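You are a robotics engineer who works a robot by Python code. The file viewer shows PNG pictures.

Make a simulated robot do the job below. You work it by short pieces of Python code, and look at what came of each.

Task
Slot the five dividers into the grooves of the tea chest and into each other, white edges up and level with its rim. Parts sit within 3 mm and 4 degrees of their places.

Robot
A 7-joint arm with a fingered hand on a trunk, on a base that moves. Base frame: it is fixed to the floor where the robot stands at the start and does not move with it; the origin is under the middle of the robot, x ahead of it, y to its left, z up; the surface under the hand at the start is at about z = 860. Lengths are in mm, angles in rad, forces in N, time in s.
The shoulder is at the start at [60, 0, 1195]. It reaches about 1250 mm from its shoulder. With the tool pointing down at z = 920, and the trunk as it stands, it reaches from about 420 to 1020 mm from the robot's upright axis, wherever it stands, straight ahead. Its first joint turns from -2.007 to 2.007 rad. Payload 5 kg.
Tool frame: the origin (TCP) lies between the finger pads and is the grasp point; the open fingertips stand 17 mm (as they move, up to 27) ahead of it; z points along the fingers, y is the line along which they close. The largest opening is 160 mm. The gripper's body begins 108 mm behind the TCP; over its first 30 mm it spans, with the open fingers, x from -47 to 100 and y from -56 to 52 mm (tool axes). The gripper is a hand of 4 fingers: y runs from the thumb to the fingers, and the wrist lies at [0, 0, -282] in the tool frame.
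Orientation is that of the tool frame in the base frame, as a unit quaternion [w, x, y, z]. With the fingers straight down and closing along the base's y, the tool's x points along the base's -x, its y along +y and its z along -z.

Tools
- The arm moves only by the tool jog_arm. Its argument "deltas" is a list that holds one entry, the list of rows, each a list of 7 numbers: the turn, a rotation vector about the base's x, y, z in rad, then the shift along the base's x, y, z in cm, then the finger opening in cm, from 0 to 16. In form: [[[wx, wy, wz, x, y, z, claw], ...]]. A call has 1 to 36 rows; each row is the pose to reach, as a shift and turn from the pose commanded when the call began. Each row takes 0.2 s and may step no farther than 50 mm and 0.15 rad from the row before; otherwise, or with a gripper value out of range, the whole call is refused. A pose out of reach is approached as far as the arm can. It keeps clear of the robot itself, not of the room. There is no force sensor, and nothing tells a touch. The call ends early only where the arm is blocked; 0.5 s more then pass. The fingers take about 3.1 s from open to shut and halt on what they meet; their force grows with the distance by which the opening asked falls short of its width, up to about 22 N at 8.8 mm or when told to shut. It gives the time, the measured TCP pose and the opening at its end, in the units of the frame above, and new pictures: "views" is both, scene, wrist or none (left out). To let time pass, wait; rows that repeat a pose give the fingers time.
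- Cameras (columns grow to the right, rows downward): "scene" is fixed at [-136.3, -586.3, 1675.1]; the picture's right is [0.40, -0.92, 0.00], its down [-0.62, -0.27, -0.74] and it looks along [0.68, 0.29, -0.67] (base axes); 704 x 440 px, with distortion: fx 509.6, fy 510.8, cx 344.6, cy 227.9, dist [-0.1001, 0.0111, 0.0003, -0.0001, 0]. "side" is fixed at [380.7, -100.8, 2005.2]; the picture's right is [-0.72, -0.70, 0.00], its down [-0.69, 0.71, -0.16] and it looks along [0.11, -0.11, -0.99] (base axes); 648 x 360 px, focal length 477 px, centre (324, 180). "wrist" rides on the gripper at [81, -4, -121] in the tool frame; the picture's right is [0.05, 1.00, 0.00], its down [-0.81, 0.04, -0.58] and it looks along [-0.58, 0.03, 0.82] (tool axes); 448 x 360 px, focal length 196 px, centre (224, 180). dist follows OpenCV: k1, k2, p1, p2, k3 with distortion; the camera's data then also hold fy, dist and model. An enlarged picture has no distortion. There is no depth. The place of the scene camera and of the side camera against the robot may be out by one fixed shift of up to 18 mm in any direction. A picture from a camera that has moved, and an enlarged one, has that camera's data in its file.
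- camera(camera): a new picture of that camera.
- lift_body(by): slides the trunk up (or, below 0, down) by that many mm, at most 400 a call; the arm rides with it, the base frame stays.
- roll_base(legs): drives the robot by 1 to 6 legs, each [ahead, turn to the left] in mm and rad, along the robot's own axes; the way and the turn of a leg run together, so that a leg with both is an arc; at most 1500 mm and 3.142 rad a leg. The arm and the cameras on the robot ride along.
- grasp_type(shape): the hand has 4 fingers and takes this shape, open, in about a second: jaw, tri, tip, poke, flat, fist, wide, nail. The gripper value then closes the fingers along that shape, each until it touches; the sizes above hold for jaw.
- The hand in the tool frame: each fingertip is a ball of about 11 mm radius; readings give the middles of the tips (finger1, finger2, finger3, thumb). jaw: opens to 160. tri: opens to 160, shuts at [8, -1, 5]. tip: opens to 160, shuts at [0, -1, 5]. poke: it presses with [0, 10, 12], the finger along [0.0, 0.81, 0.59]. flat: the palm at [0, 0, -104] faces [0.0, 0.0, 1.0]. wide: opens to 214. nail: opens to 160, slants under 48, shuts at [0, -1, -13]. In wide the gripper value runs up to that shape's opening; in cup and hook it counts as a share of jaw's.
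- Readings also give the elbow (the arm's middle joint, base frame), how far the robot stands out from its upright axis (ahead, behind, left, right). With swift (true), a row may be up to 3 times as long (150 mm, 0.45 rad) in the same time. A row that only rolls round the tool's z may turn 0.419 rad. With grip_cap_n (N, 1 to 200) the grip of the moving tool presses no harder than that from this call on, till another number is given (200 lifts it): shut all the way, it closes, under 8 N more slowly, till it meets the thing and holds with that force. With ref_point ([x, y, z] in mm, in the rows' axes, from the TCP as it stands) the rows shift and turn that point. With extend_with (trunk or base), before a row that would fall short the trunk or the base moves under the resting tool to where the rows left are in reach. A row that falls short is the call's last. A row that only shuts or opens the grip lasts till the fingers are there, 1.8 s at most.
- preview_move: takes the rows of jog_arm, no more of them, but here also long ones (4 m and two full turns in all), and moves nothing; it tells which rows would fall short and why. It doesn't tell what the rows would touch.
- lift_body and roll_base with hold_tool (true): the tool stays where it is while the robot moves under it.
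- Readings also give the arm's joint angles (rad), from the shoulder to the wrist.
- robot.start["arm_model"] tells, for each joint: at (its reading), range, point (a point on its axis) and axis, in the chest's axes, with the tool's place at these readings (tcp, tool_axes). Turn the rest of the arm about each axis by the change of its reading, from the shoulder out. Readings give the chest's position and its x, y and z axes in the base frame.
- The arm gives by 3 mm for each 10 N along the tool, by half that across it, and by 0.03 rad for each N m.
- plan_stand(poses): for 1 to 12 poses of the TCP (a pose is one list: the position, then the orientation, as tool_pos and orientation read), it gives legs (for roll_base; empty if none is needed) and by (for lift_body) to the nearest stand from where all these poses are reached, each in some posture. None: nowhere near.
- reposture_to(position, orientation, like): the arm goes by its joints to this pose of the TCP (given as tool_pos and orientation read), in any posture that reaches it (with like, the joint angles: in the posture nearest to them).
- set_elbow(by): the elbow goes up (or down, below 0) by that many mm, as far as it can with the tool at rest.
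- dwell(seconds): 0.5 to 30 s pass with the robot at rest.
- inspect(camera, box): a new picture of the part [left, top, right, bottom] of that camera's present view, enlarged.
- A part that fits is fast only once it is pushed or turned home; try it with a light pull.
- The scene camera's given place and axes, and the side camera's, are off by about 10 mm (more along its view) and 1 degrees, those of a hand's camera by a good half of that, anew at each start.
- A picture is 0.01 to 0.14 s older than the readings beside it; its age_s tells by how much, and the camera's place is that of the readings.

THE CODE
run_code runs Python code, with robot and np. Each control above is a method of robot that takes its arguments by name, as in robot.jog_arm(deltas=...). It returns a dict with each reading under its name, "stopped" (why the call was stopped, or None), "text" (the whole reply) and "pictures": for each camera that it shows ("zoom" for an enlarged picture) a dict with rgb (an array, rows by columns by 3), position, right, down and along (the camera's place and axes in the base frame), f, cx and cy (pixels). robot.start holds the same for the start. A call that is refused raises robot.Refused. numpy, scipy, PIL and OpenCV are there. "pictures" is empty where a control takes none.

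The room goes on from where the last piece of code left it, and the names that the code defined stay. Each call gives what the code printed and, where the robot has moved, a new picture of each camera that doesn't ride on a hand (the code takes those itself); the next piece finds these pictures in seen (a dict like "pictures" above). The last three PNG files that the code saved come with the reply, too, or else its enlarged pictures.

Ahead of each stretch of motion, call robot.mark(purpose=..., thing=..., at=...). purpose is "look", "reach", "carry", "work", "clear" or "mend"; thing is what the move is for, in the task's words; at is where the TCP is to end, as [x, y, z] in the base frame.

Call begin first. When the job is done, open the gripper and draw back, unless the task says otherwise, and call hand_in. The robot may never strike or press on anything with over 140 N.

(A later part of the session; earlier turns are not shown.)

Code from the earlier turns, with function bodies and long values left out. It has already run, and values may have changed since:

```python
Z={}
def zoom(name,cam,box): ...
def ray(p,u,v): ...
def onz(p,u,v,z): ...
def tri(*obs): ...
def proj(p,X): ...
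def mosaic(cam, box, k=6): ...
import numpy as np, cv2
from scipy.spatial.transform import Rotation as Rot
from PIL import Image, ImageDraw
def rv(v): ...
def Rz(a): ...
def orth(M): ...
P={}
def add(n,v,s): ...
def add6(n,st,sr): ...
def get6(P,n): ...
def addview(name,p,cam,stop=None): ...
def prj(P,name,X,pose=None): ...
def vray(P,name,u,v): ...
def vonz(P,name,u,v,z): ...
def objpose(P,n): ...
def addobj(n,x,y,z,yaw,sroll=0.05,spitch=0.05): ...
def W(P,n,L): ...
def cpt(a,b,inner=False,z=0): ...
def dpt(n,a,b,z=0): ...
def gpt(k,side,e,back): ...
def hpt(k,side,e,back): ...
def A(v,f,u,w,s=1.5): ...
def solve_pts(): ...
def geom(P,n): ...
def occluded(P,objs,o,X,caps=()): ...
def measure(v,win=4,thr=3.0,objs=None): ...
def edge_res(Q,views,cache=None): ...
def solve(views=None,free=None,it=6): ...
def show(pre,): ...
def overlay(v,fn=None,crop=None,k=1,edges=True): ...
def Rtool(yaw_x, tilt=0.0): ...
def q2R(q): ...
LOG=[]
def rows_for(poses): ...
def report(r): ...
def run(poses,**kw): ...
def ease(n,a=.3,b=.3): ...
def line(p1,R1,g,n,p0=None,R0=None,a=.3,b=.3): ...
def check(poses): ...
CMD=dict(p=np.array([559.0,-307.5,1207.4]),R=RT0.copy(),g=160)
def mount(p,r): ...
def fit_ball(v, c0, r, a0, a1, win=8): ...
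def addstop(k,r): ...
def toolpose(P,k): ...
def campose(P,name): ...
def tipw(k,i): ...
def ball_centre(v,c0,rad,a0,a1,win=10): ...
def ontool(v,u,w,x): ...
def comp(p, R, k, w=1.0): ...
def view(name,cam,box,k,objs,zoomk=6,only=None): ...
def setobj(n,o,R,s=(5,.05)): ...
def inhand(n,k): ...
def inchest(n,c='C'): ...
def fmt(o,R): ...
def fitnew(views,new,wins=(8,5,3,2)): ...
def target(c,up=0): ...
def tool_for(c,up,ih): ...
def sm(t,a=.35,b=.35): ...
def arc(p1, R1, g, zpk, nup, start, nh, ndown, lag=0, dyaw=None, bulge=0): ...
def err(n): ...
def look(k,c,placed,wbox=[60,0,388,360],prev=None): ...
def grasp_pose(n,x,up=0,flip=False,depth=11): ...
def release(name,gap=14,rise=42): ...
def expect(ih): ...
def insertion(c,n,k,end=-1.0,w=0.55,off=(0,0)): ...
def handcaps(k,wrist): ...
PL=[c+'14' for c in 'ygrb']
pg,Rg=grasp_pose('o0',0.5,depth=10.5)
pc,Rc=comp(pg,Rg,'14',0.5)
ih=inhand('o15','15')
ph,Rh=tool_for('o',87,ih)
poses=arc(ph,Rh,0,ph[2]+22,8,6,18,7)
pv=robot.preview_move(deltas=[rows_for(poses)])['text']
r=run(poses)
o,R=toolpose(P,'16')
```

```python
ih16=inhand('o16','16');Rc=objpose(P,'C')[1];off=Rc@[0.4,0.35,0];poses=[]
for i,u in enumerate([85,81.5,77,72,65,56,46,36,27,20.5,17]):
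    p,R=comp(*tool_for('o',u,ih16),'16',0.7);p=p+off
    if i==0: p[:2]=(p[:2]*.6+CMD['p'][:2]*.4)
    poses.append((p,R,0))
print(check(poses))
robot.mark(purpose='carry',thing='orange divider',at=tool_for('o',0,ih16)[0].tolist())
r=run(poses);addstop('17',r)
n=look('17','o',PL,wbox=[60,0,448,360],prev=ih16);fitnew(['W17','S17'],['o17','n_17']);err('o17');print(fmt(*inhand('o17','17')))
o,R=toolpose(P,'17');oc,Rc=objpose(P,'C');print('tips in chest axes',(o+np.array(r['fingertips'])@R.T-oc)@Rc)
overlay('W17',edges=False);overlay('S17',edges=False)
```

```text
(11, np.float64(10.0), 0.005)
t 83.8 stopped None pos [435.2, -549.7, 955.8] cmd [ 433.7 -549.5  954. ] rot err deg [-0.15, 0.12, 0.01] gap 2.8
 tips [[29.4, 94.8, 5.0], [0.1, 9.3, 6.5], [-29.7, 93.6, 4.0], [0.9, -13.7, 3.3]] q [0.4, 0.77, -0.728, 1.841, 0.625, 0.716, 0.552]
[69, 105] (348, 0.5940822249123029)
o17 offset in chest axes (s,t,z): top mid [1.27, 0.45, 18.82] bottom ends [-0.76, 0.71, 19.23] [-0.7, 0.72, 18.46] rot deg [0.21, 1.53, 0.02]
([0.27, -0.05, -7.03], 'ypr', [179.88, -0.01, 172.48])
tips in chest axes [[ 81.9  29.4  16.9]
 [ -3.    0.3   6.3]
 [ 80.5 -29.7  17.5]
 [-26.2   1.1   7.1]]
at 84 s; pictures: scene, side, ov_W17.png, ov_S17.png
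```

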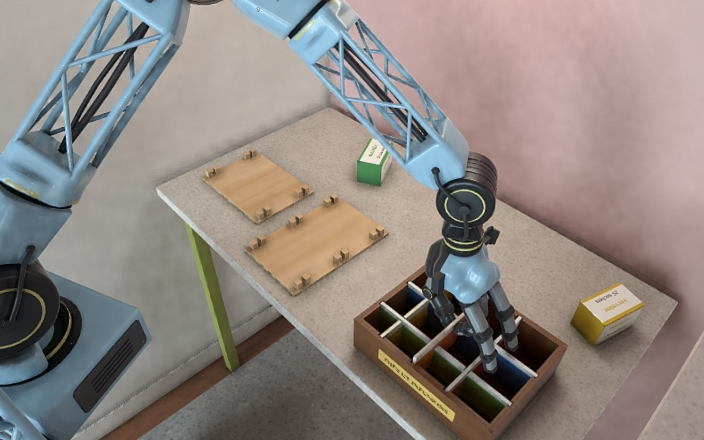

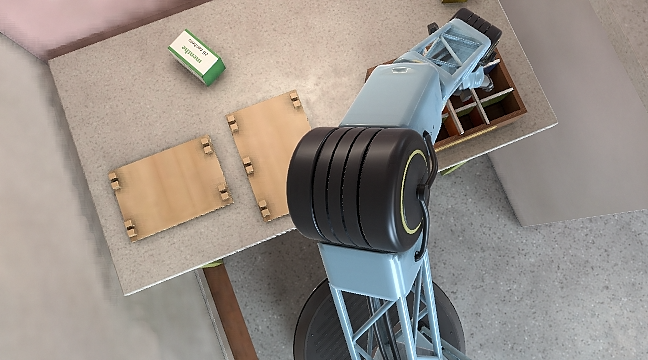

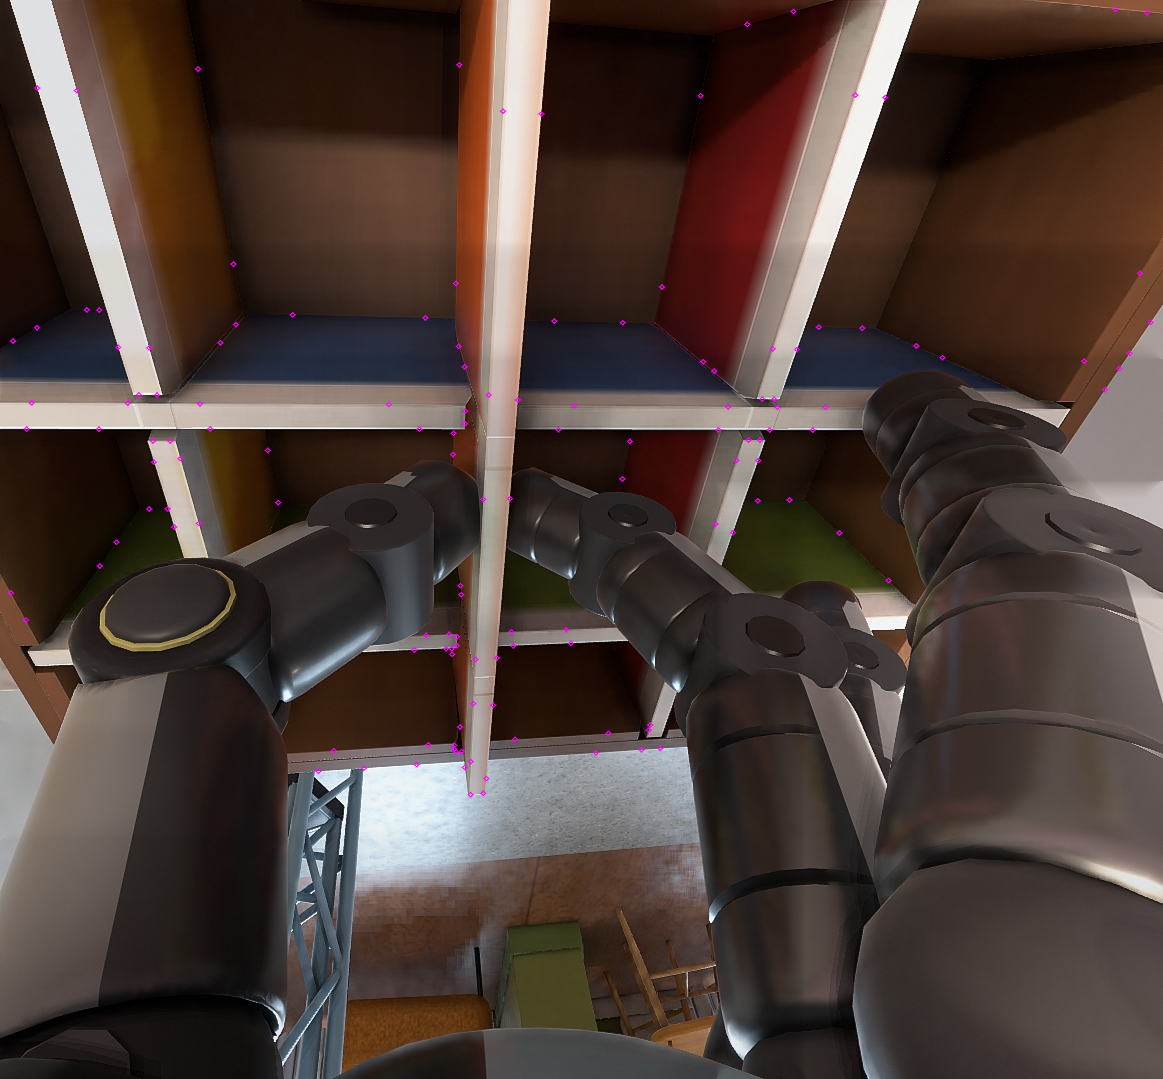

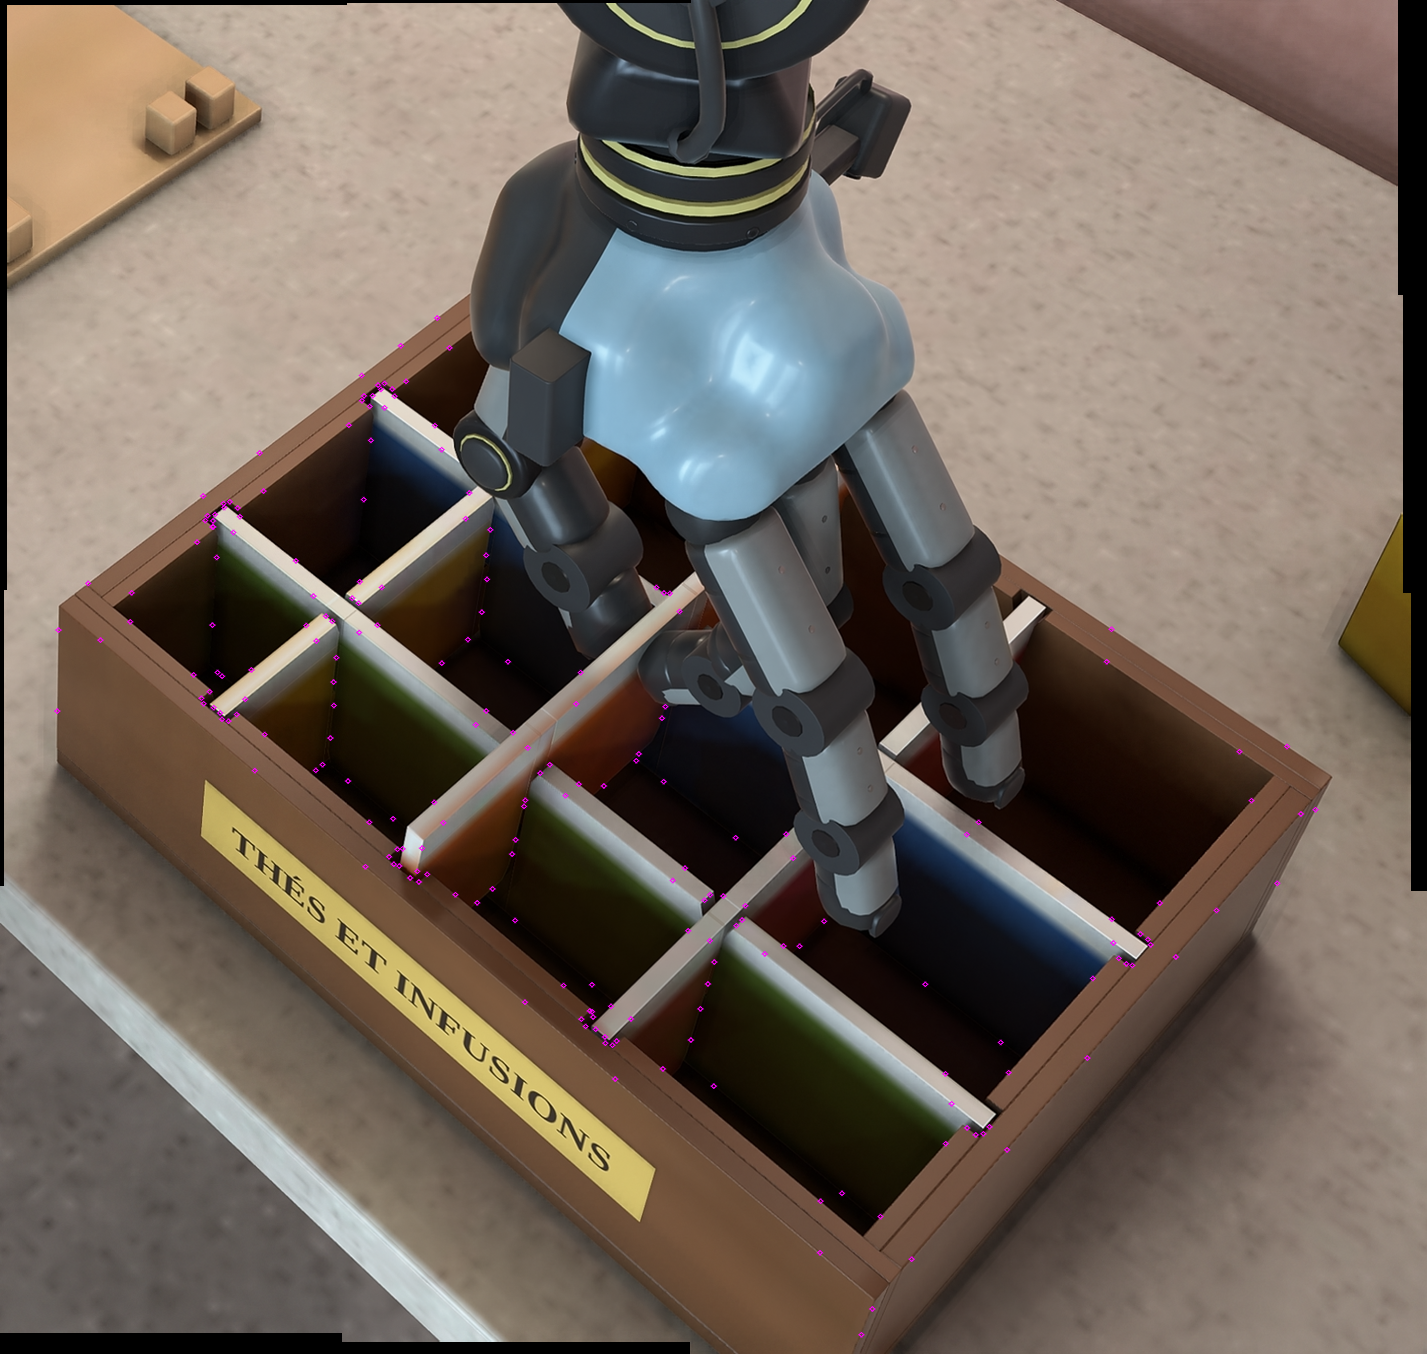

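```python
oc,Rc=objpose(P,'C');p0,R0=CMD['p'].copy(),CMD['R'].copy();piv=np.array([0,-1.5,5.]);c0=p0+R0@piv;poses=[]
T=np.array(LOG[-1]['fingertips']);o17,R17=toolpose(P,'17')
for d,a in zip([.06,.2,.4,.62,.82,.95,1],[.15,.42,.72,.93,1,1,1]):
    R=Rz(np.radians(5)*a)@R0@rv([-np.radians(4.2)*a,0,0]);c=c0+[0,0,-19*d];p=c-R@piv;poses.append((p,R,0))
    f=(p+R@T[0]-oc)@Rc;print(f,'gap to blue',round(np.hypot(max(f[1]-25.6,0),max(f[2]-.2,0))-11,1))
print(check(poses))
robot.mark(purpose='carry',thing='orange divider',at=poses[-1][0].tolist())
r=run(poses);addstop('18',r)
for c in 'ygrb': setobj(c+'18',*objpose(P,c+'14'))
PL=[c+'18' for c in 'ygrb'];ot,Rt=target('o',0.3);o,R=toolpose(P,'18');ot=ot+Rc@[.4,.4,0]
n=look('18','o',PL,wbox=[60,0,448,360],prev=(R.T@(ot-o),R.T@Rt));fitnew(['W18','S18'],['o18','n_18']+PL);[err(n) for n in PL+['o18']];print(fmt(*inhand('o18','18')))
o,R=toolpose(P,'18');print('tips in chest axes',(o+np.array(r['fingertips'])@R.T-oc)@Rc)
overlay('W18',edges=False);overlay('S18',edges=False)
```

```text
[81.1 30.1 15. ] gap to blue 4.5
[80.1 32.3 14.2] gap to blue 4.6
[78.9 34.8 12.5] gap to blue 4.4
[78.  36.4  9.8] gap to blue 3.5
[77.7 37.   6.5] gap to blue 2.0
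[77.7 37.   4. ] gap to blue 1.0
[77.7 37.   3.1] gap to blue 0.8
(7, np.float64(4.2), 0.034)
t 85.4 stopped None pos [433.5, -549.0, 936.0] cmd [ 433.9 -549.1  935.1] rot err deg [-0.02, -0.02, 0.01] gap 2.6
 tips [[29.4, 94.8, 5.0], [0.1, 9.3, 6.5], [-29.7, 93.6, 4.0], [0.9, -13.7, 3.3]] q [0.379, 0.78, -0.71, 1.881, 0.616, 0.599, 0.494]
[78, 108] (372, 0.45595247378888865)
y18 offset in chest axes (s,t,z): top mid [0.6, 0.03, 0.11] bottom ends [0.52, 0.12, -0.01] [0.63, 0.12, 0.22] rot deg [0.06, 0.02, -0.03]
g18 offset in chest axes (s,t,z): top mid [0.24, 0.31, 0.18] bottom ends [0.3, 0.08, 0.08] [0.3, 0.03, 0.29] rot deg [-0.19, -0.04, -0.01]
r18 offset in chest axes (s,t,z): top mid [0.59, 0.05, 0.13] bottom ends [0.78, 0.04, 0.14] [0.71, 0.04, 0.12] rot deg [-0.01, -0.12, 0.02]
b18 offset in chest axes (s,t,z): top mid [0.85, 0.19, 0.19] bottom ends [0.88, 0.26, 0.25] [0.88, 0.01, 0.13] rot deg [-0.05, -0.02, 0.05]
o18 offset in chest axes (s,t,z): top mid [0.59, 0.12, 0.2] bottom ends [0.69, 0.2, 0.31] [0.82, 0.2, 0.09] rot deg [0.06, -0.12, 0.03]
([0.09, 0.62, -7.25], 'ypr', [-175.34, 1.09, 170.15])
tips in chest axes [[ 77.7  37.3   4.7]
 [ -3.5   1.1 -11.8]
 [ 81.3 -21.8   5.1]
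 [-26.7  -0.  -12.7]]
at 85 s; pictures: scene, side, ov_W18.png, ov_S18.png
```

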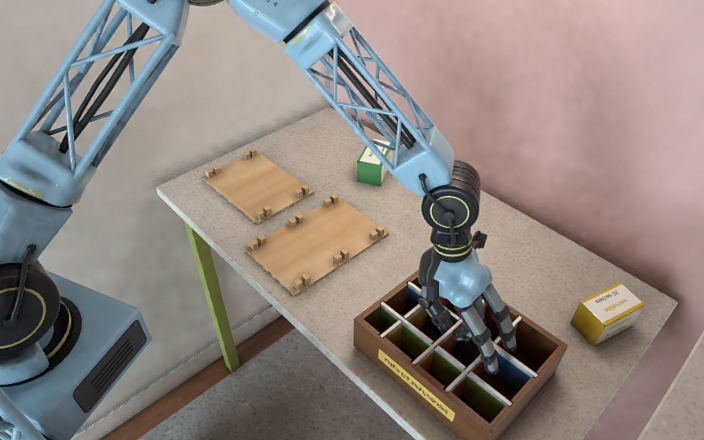

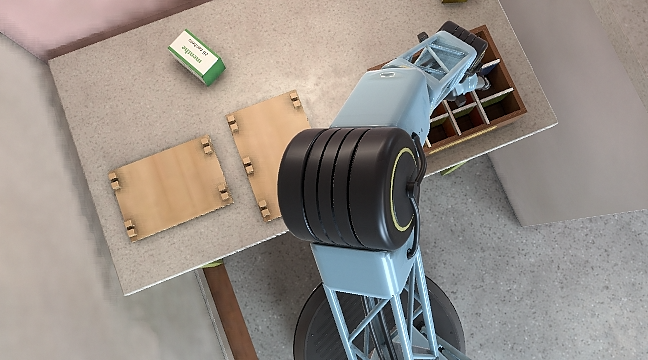

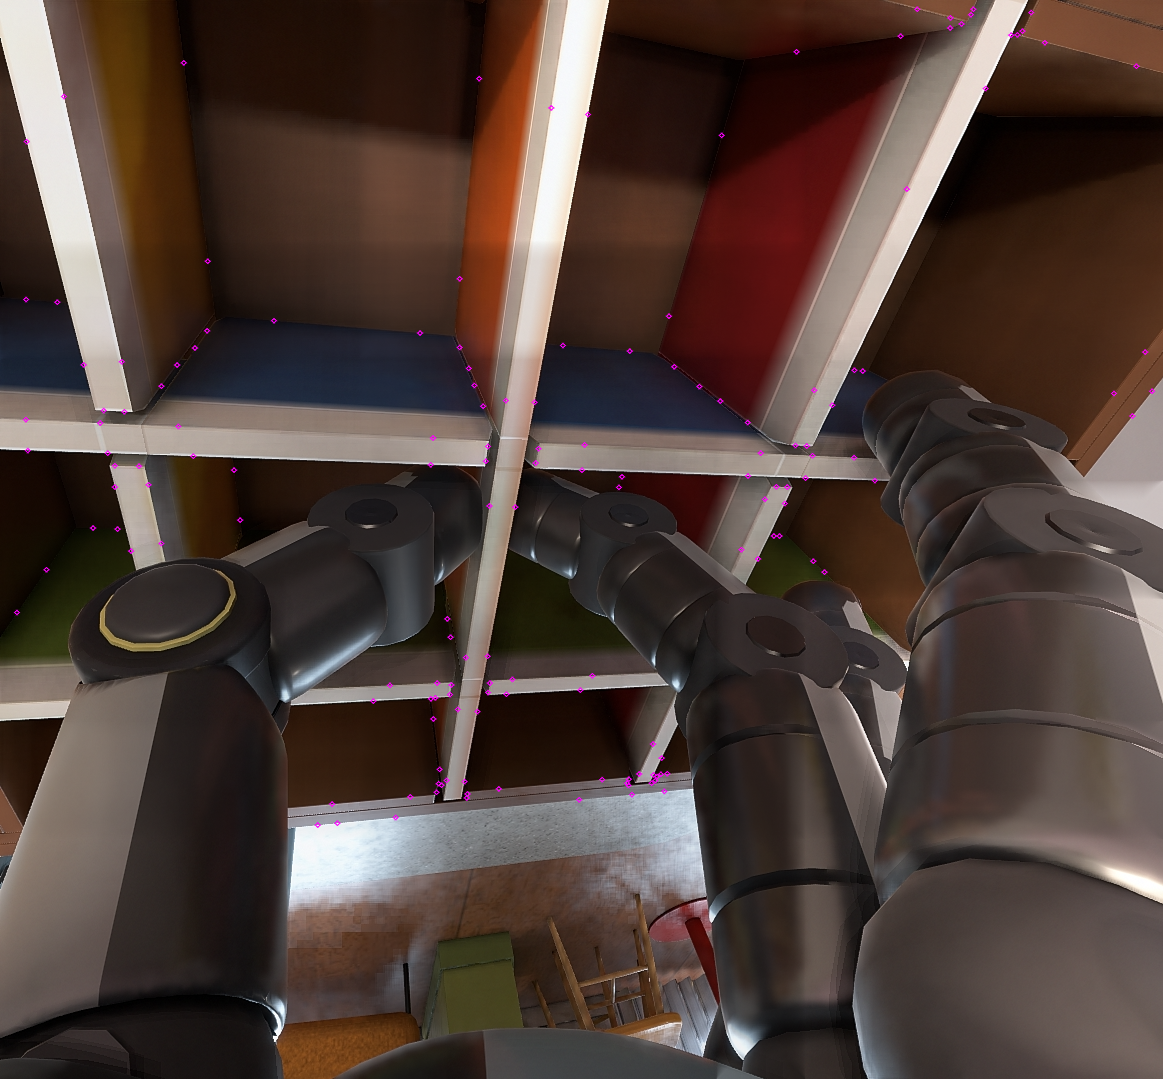

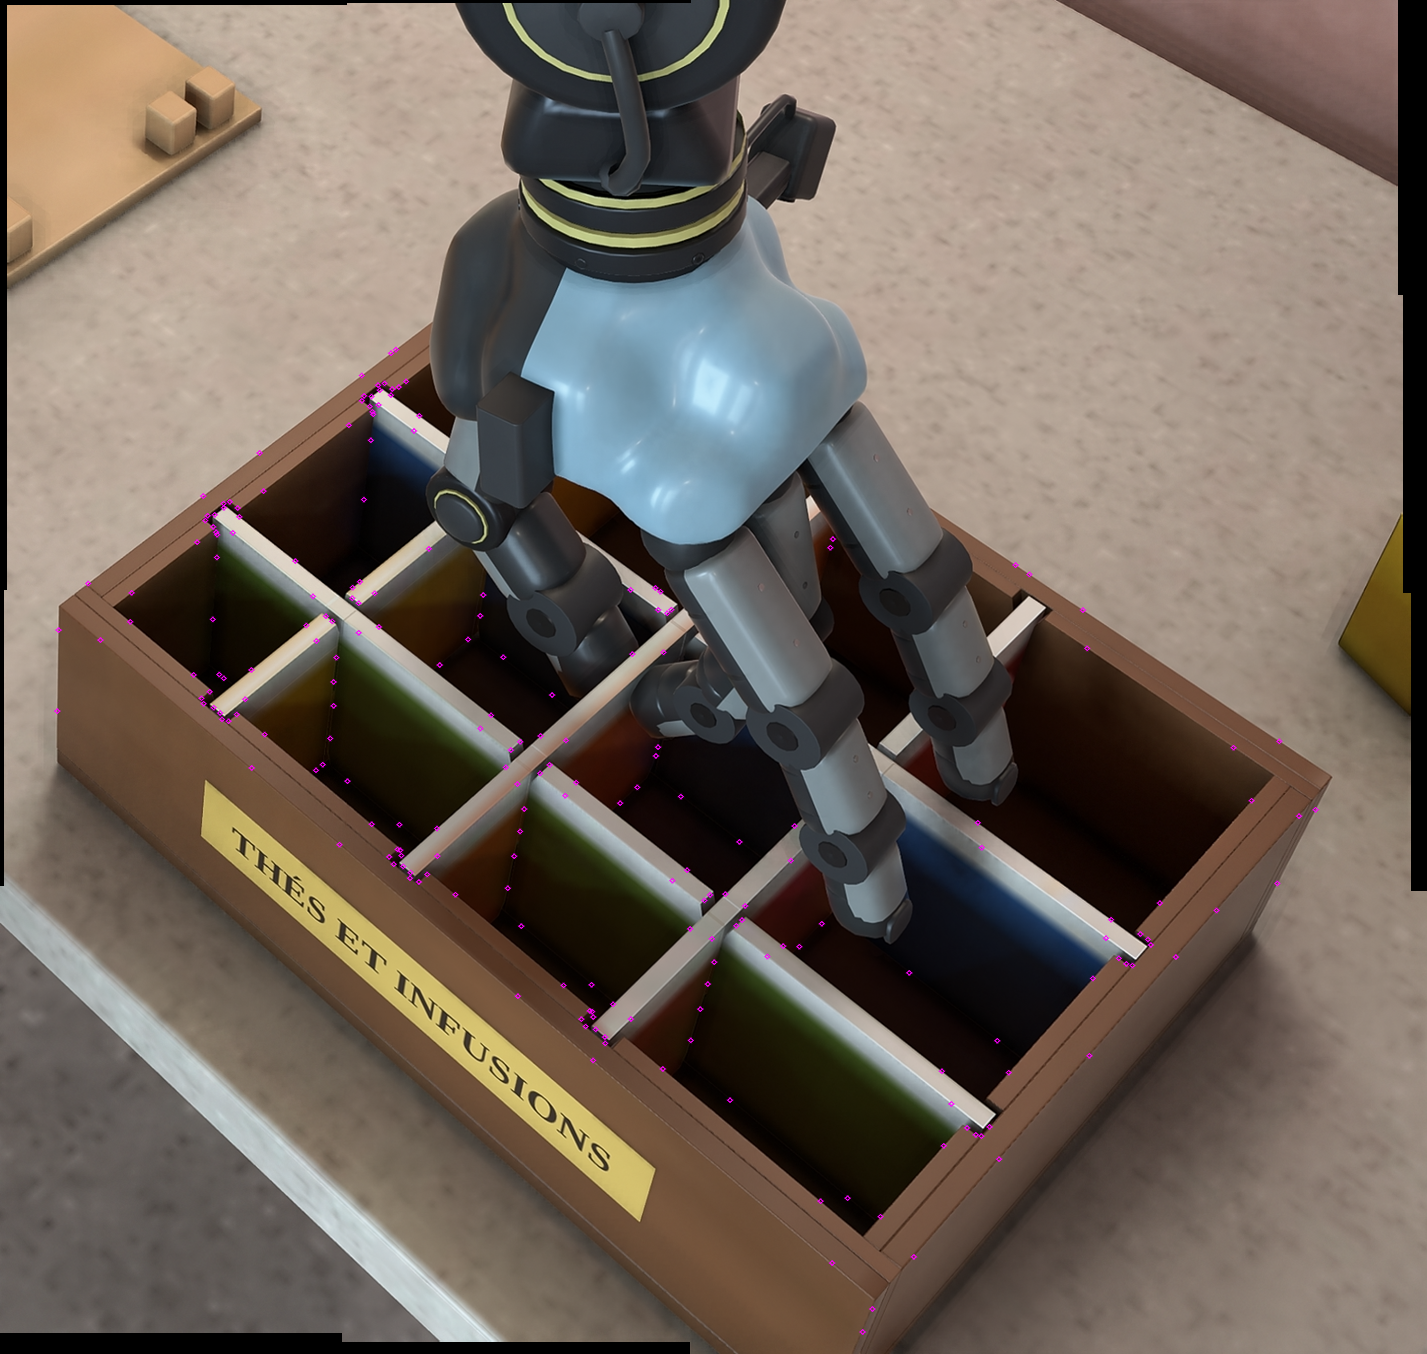

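```python
p0,R0=CMD['p'].copy(),CMD['R'].copy();pe=np.array([500,-400,1150.]);Re=Rtool(np.arctan2(R0[1,0],R0[0,0]),0);w=Rot.from_matrix(Re@R0.T).as_rotvec()
poses=[(p0,R0,16)];N=15
for i in range(1,N+1):
    h=sm((i-3.5)/(N-3.5));p=p0+h*(pe-p0);p[2]=p0[2]+(pe[2]-p0[2])*sm(i/N,.25,.5)
    poses.append((p,rv(w*h)@R0,16 if p[2]-p0[2]<55 else 160))
print(check(poses),[(p.round(0).tolist(),g) for p,_,g in poses[:7]])
pv=robot.preview_move(deltas=[rows_for(poses)])['text'];assert 'every row is in reach' in pv
robot.mark(purpose='clear',thing='orange divider',at=pe.tolist())
r=run(poses);addstop('19',r)
for c in 'ygrbo': setobj(c+'19',*objpose(P,c+'18'))
setobj('C19',*objpose(P,'C'));PL=[c+'19' for c in 'ygrbo']
view('S19','scene',[345,240,580,440],'19',['C19']+PL);view('W19','wrist',[100,60,448,340],'19',['C19']+PL,3);view('T19','side',[358,18,535,172],'19',['C19']+PL)
fitnew(['S19','W19','T19'],PL+['C19','n_19']);CN='C19';[err(n) for n in PL];print('chest moved',fmt(*inchest('C19','C')))
Image.fromarray(Z['S19']['rgb']).save('final_scene.png');Image.fromarray(Z['W19']['rgb']).save('final_wrist.png')
```

```text
(16, np.float64(27.3), 0.02) [([434.0, -549.0, 935.0], 16), ([434.0, -549.0, 939.0], 16), ([434.0, -549.0, 951.0], 16), ([434.0, -549.0, 968.0], 16), ([434.0, -548.0, 987.0], 16), ([437.0, -542.0, 1007.0], 160), ([443.0, -530.0, 1026.0], 160)]
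t 89.9 stopped None pos [501.6, -400.6, 1151.0] cmd [ 500. -400. 1150.] rot err deg [-0.56, 0.1, -0.17] gap 159.6
 tips [[29.7, 125.2, -14.8], [-0.2, 91.1, 6.1], [-30.5, 124.4, -14.8], [0.0, -91.9, 4.0]] q [0.01, 0.443, -0.922, 1.869, 0.405, 1.028, 0.81]
[146, 102, 28] (552, 0.4439568955027417)
y19 offset in chest axes (s,t,z): top mid [0.58, -0.0, 0.15] bottom ends [0.63, 0.07, 0.06] [0.68, 0.07, 0.25] rot deg [0.05, -0.06, -0.02]
g19 offset in chest axes (s,t,z): top mid [0.29, 0.15, 0.28] bottom ends [0.35, 0.11, 0.15] [0.35, -0.02, 0.4] rot deg [-0.08, -0.05, -0.03]
r19 offset in chest axes (s,t,z): top mid [0.65, 0.08, 0.23] bottom ends [0.73, 0.16, 0.11] [0.76, 0.16, 0.34] rot deg [0.06, -0.07, -0.01]
b19 offset in chest axes (s,t,z): top mid [0.94, 0.11, 0.29] bottom ends [1.03, 0.19, 0.45] [1.03, 0.01, 0.13] rot deg [-0.01, -0.07, 0.04]
o19 offset in chest axes (s,t,z): top mid [0.57, 0.24, 0.17] bottom ends [0.73, 0.37, 0.36] [0.69, 0.37, -0.02] rot deg [0.1, -0.11, -0.01]
chest moved ([0.0, 0.02, -0.04], 'ypr', [-0.01, -0.01, 0.0])
at 90 s; pictures: scene, side, final_scene.png, final_wrist.png
```

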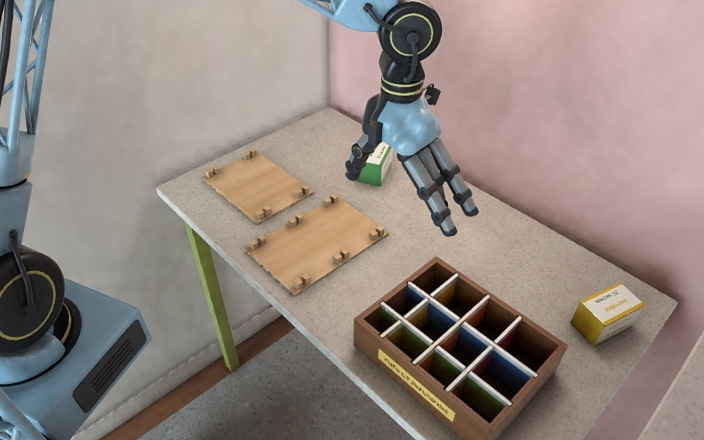

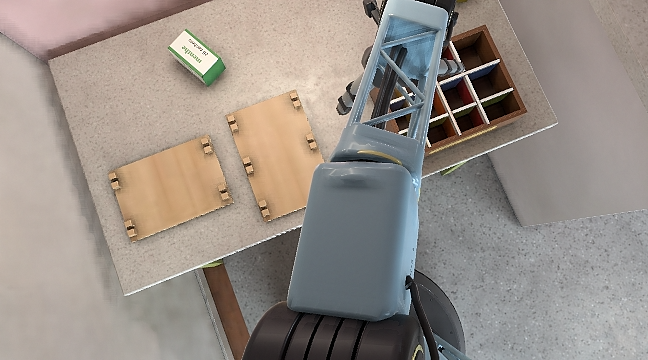

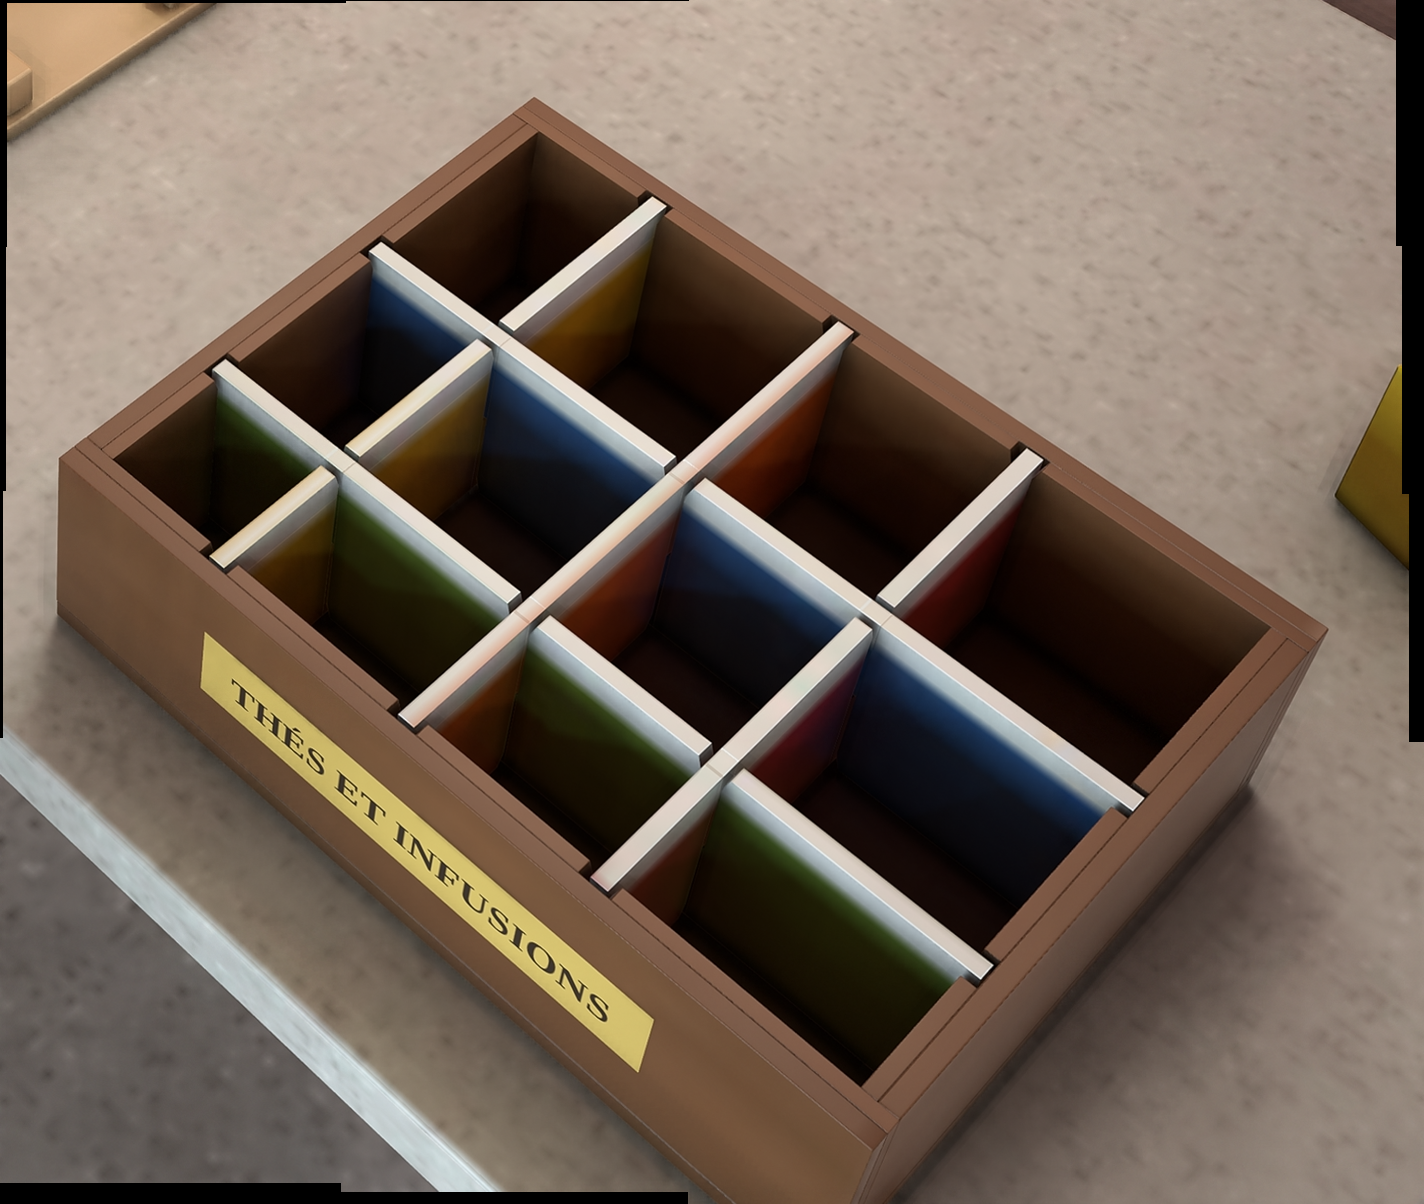

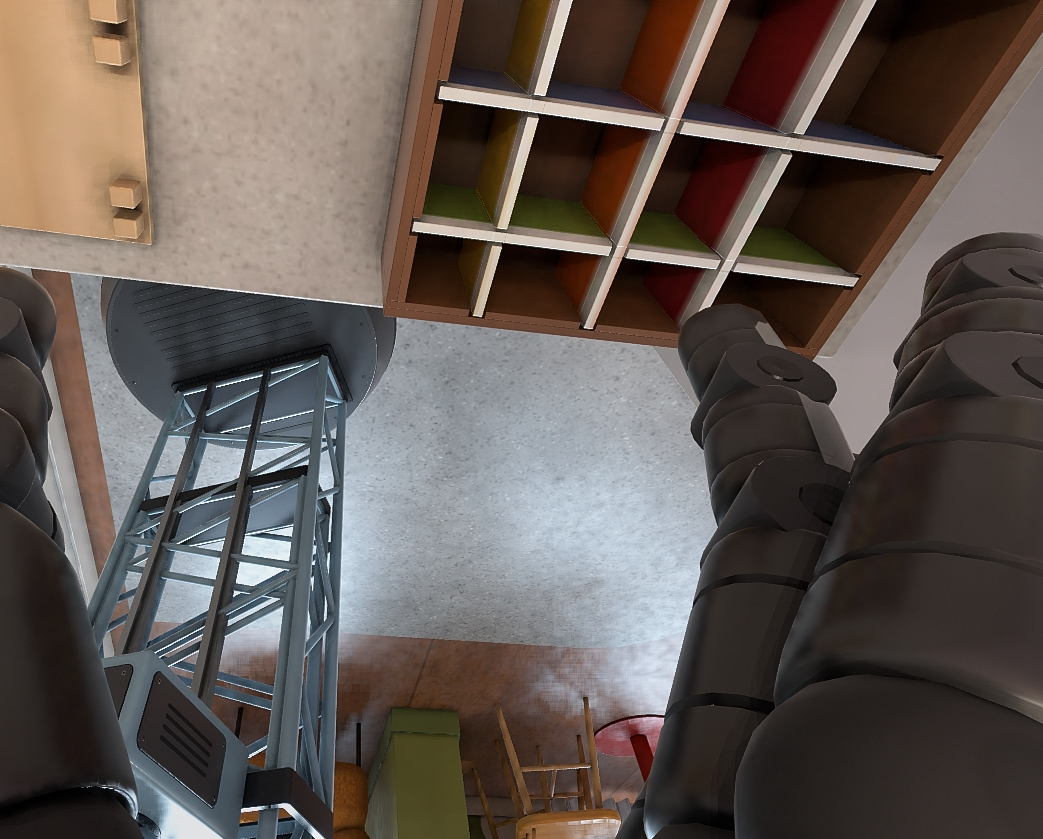

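Request:
hand_in()

```text
Handed in.
```

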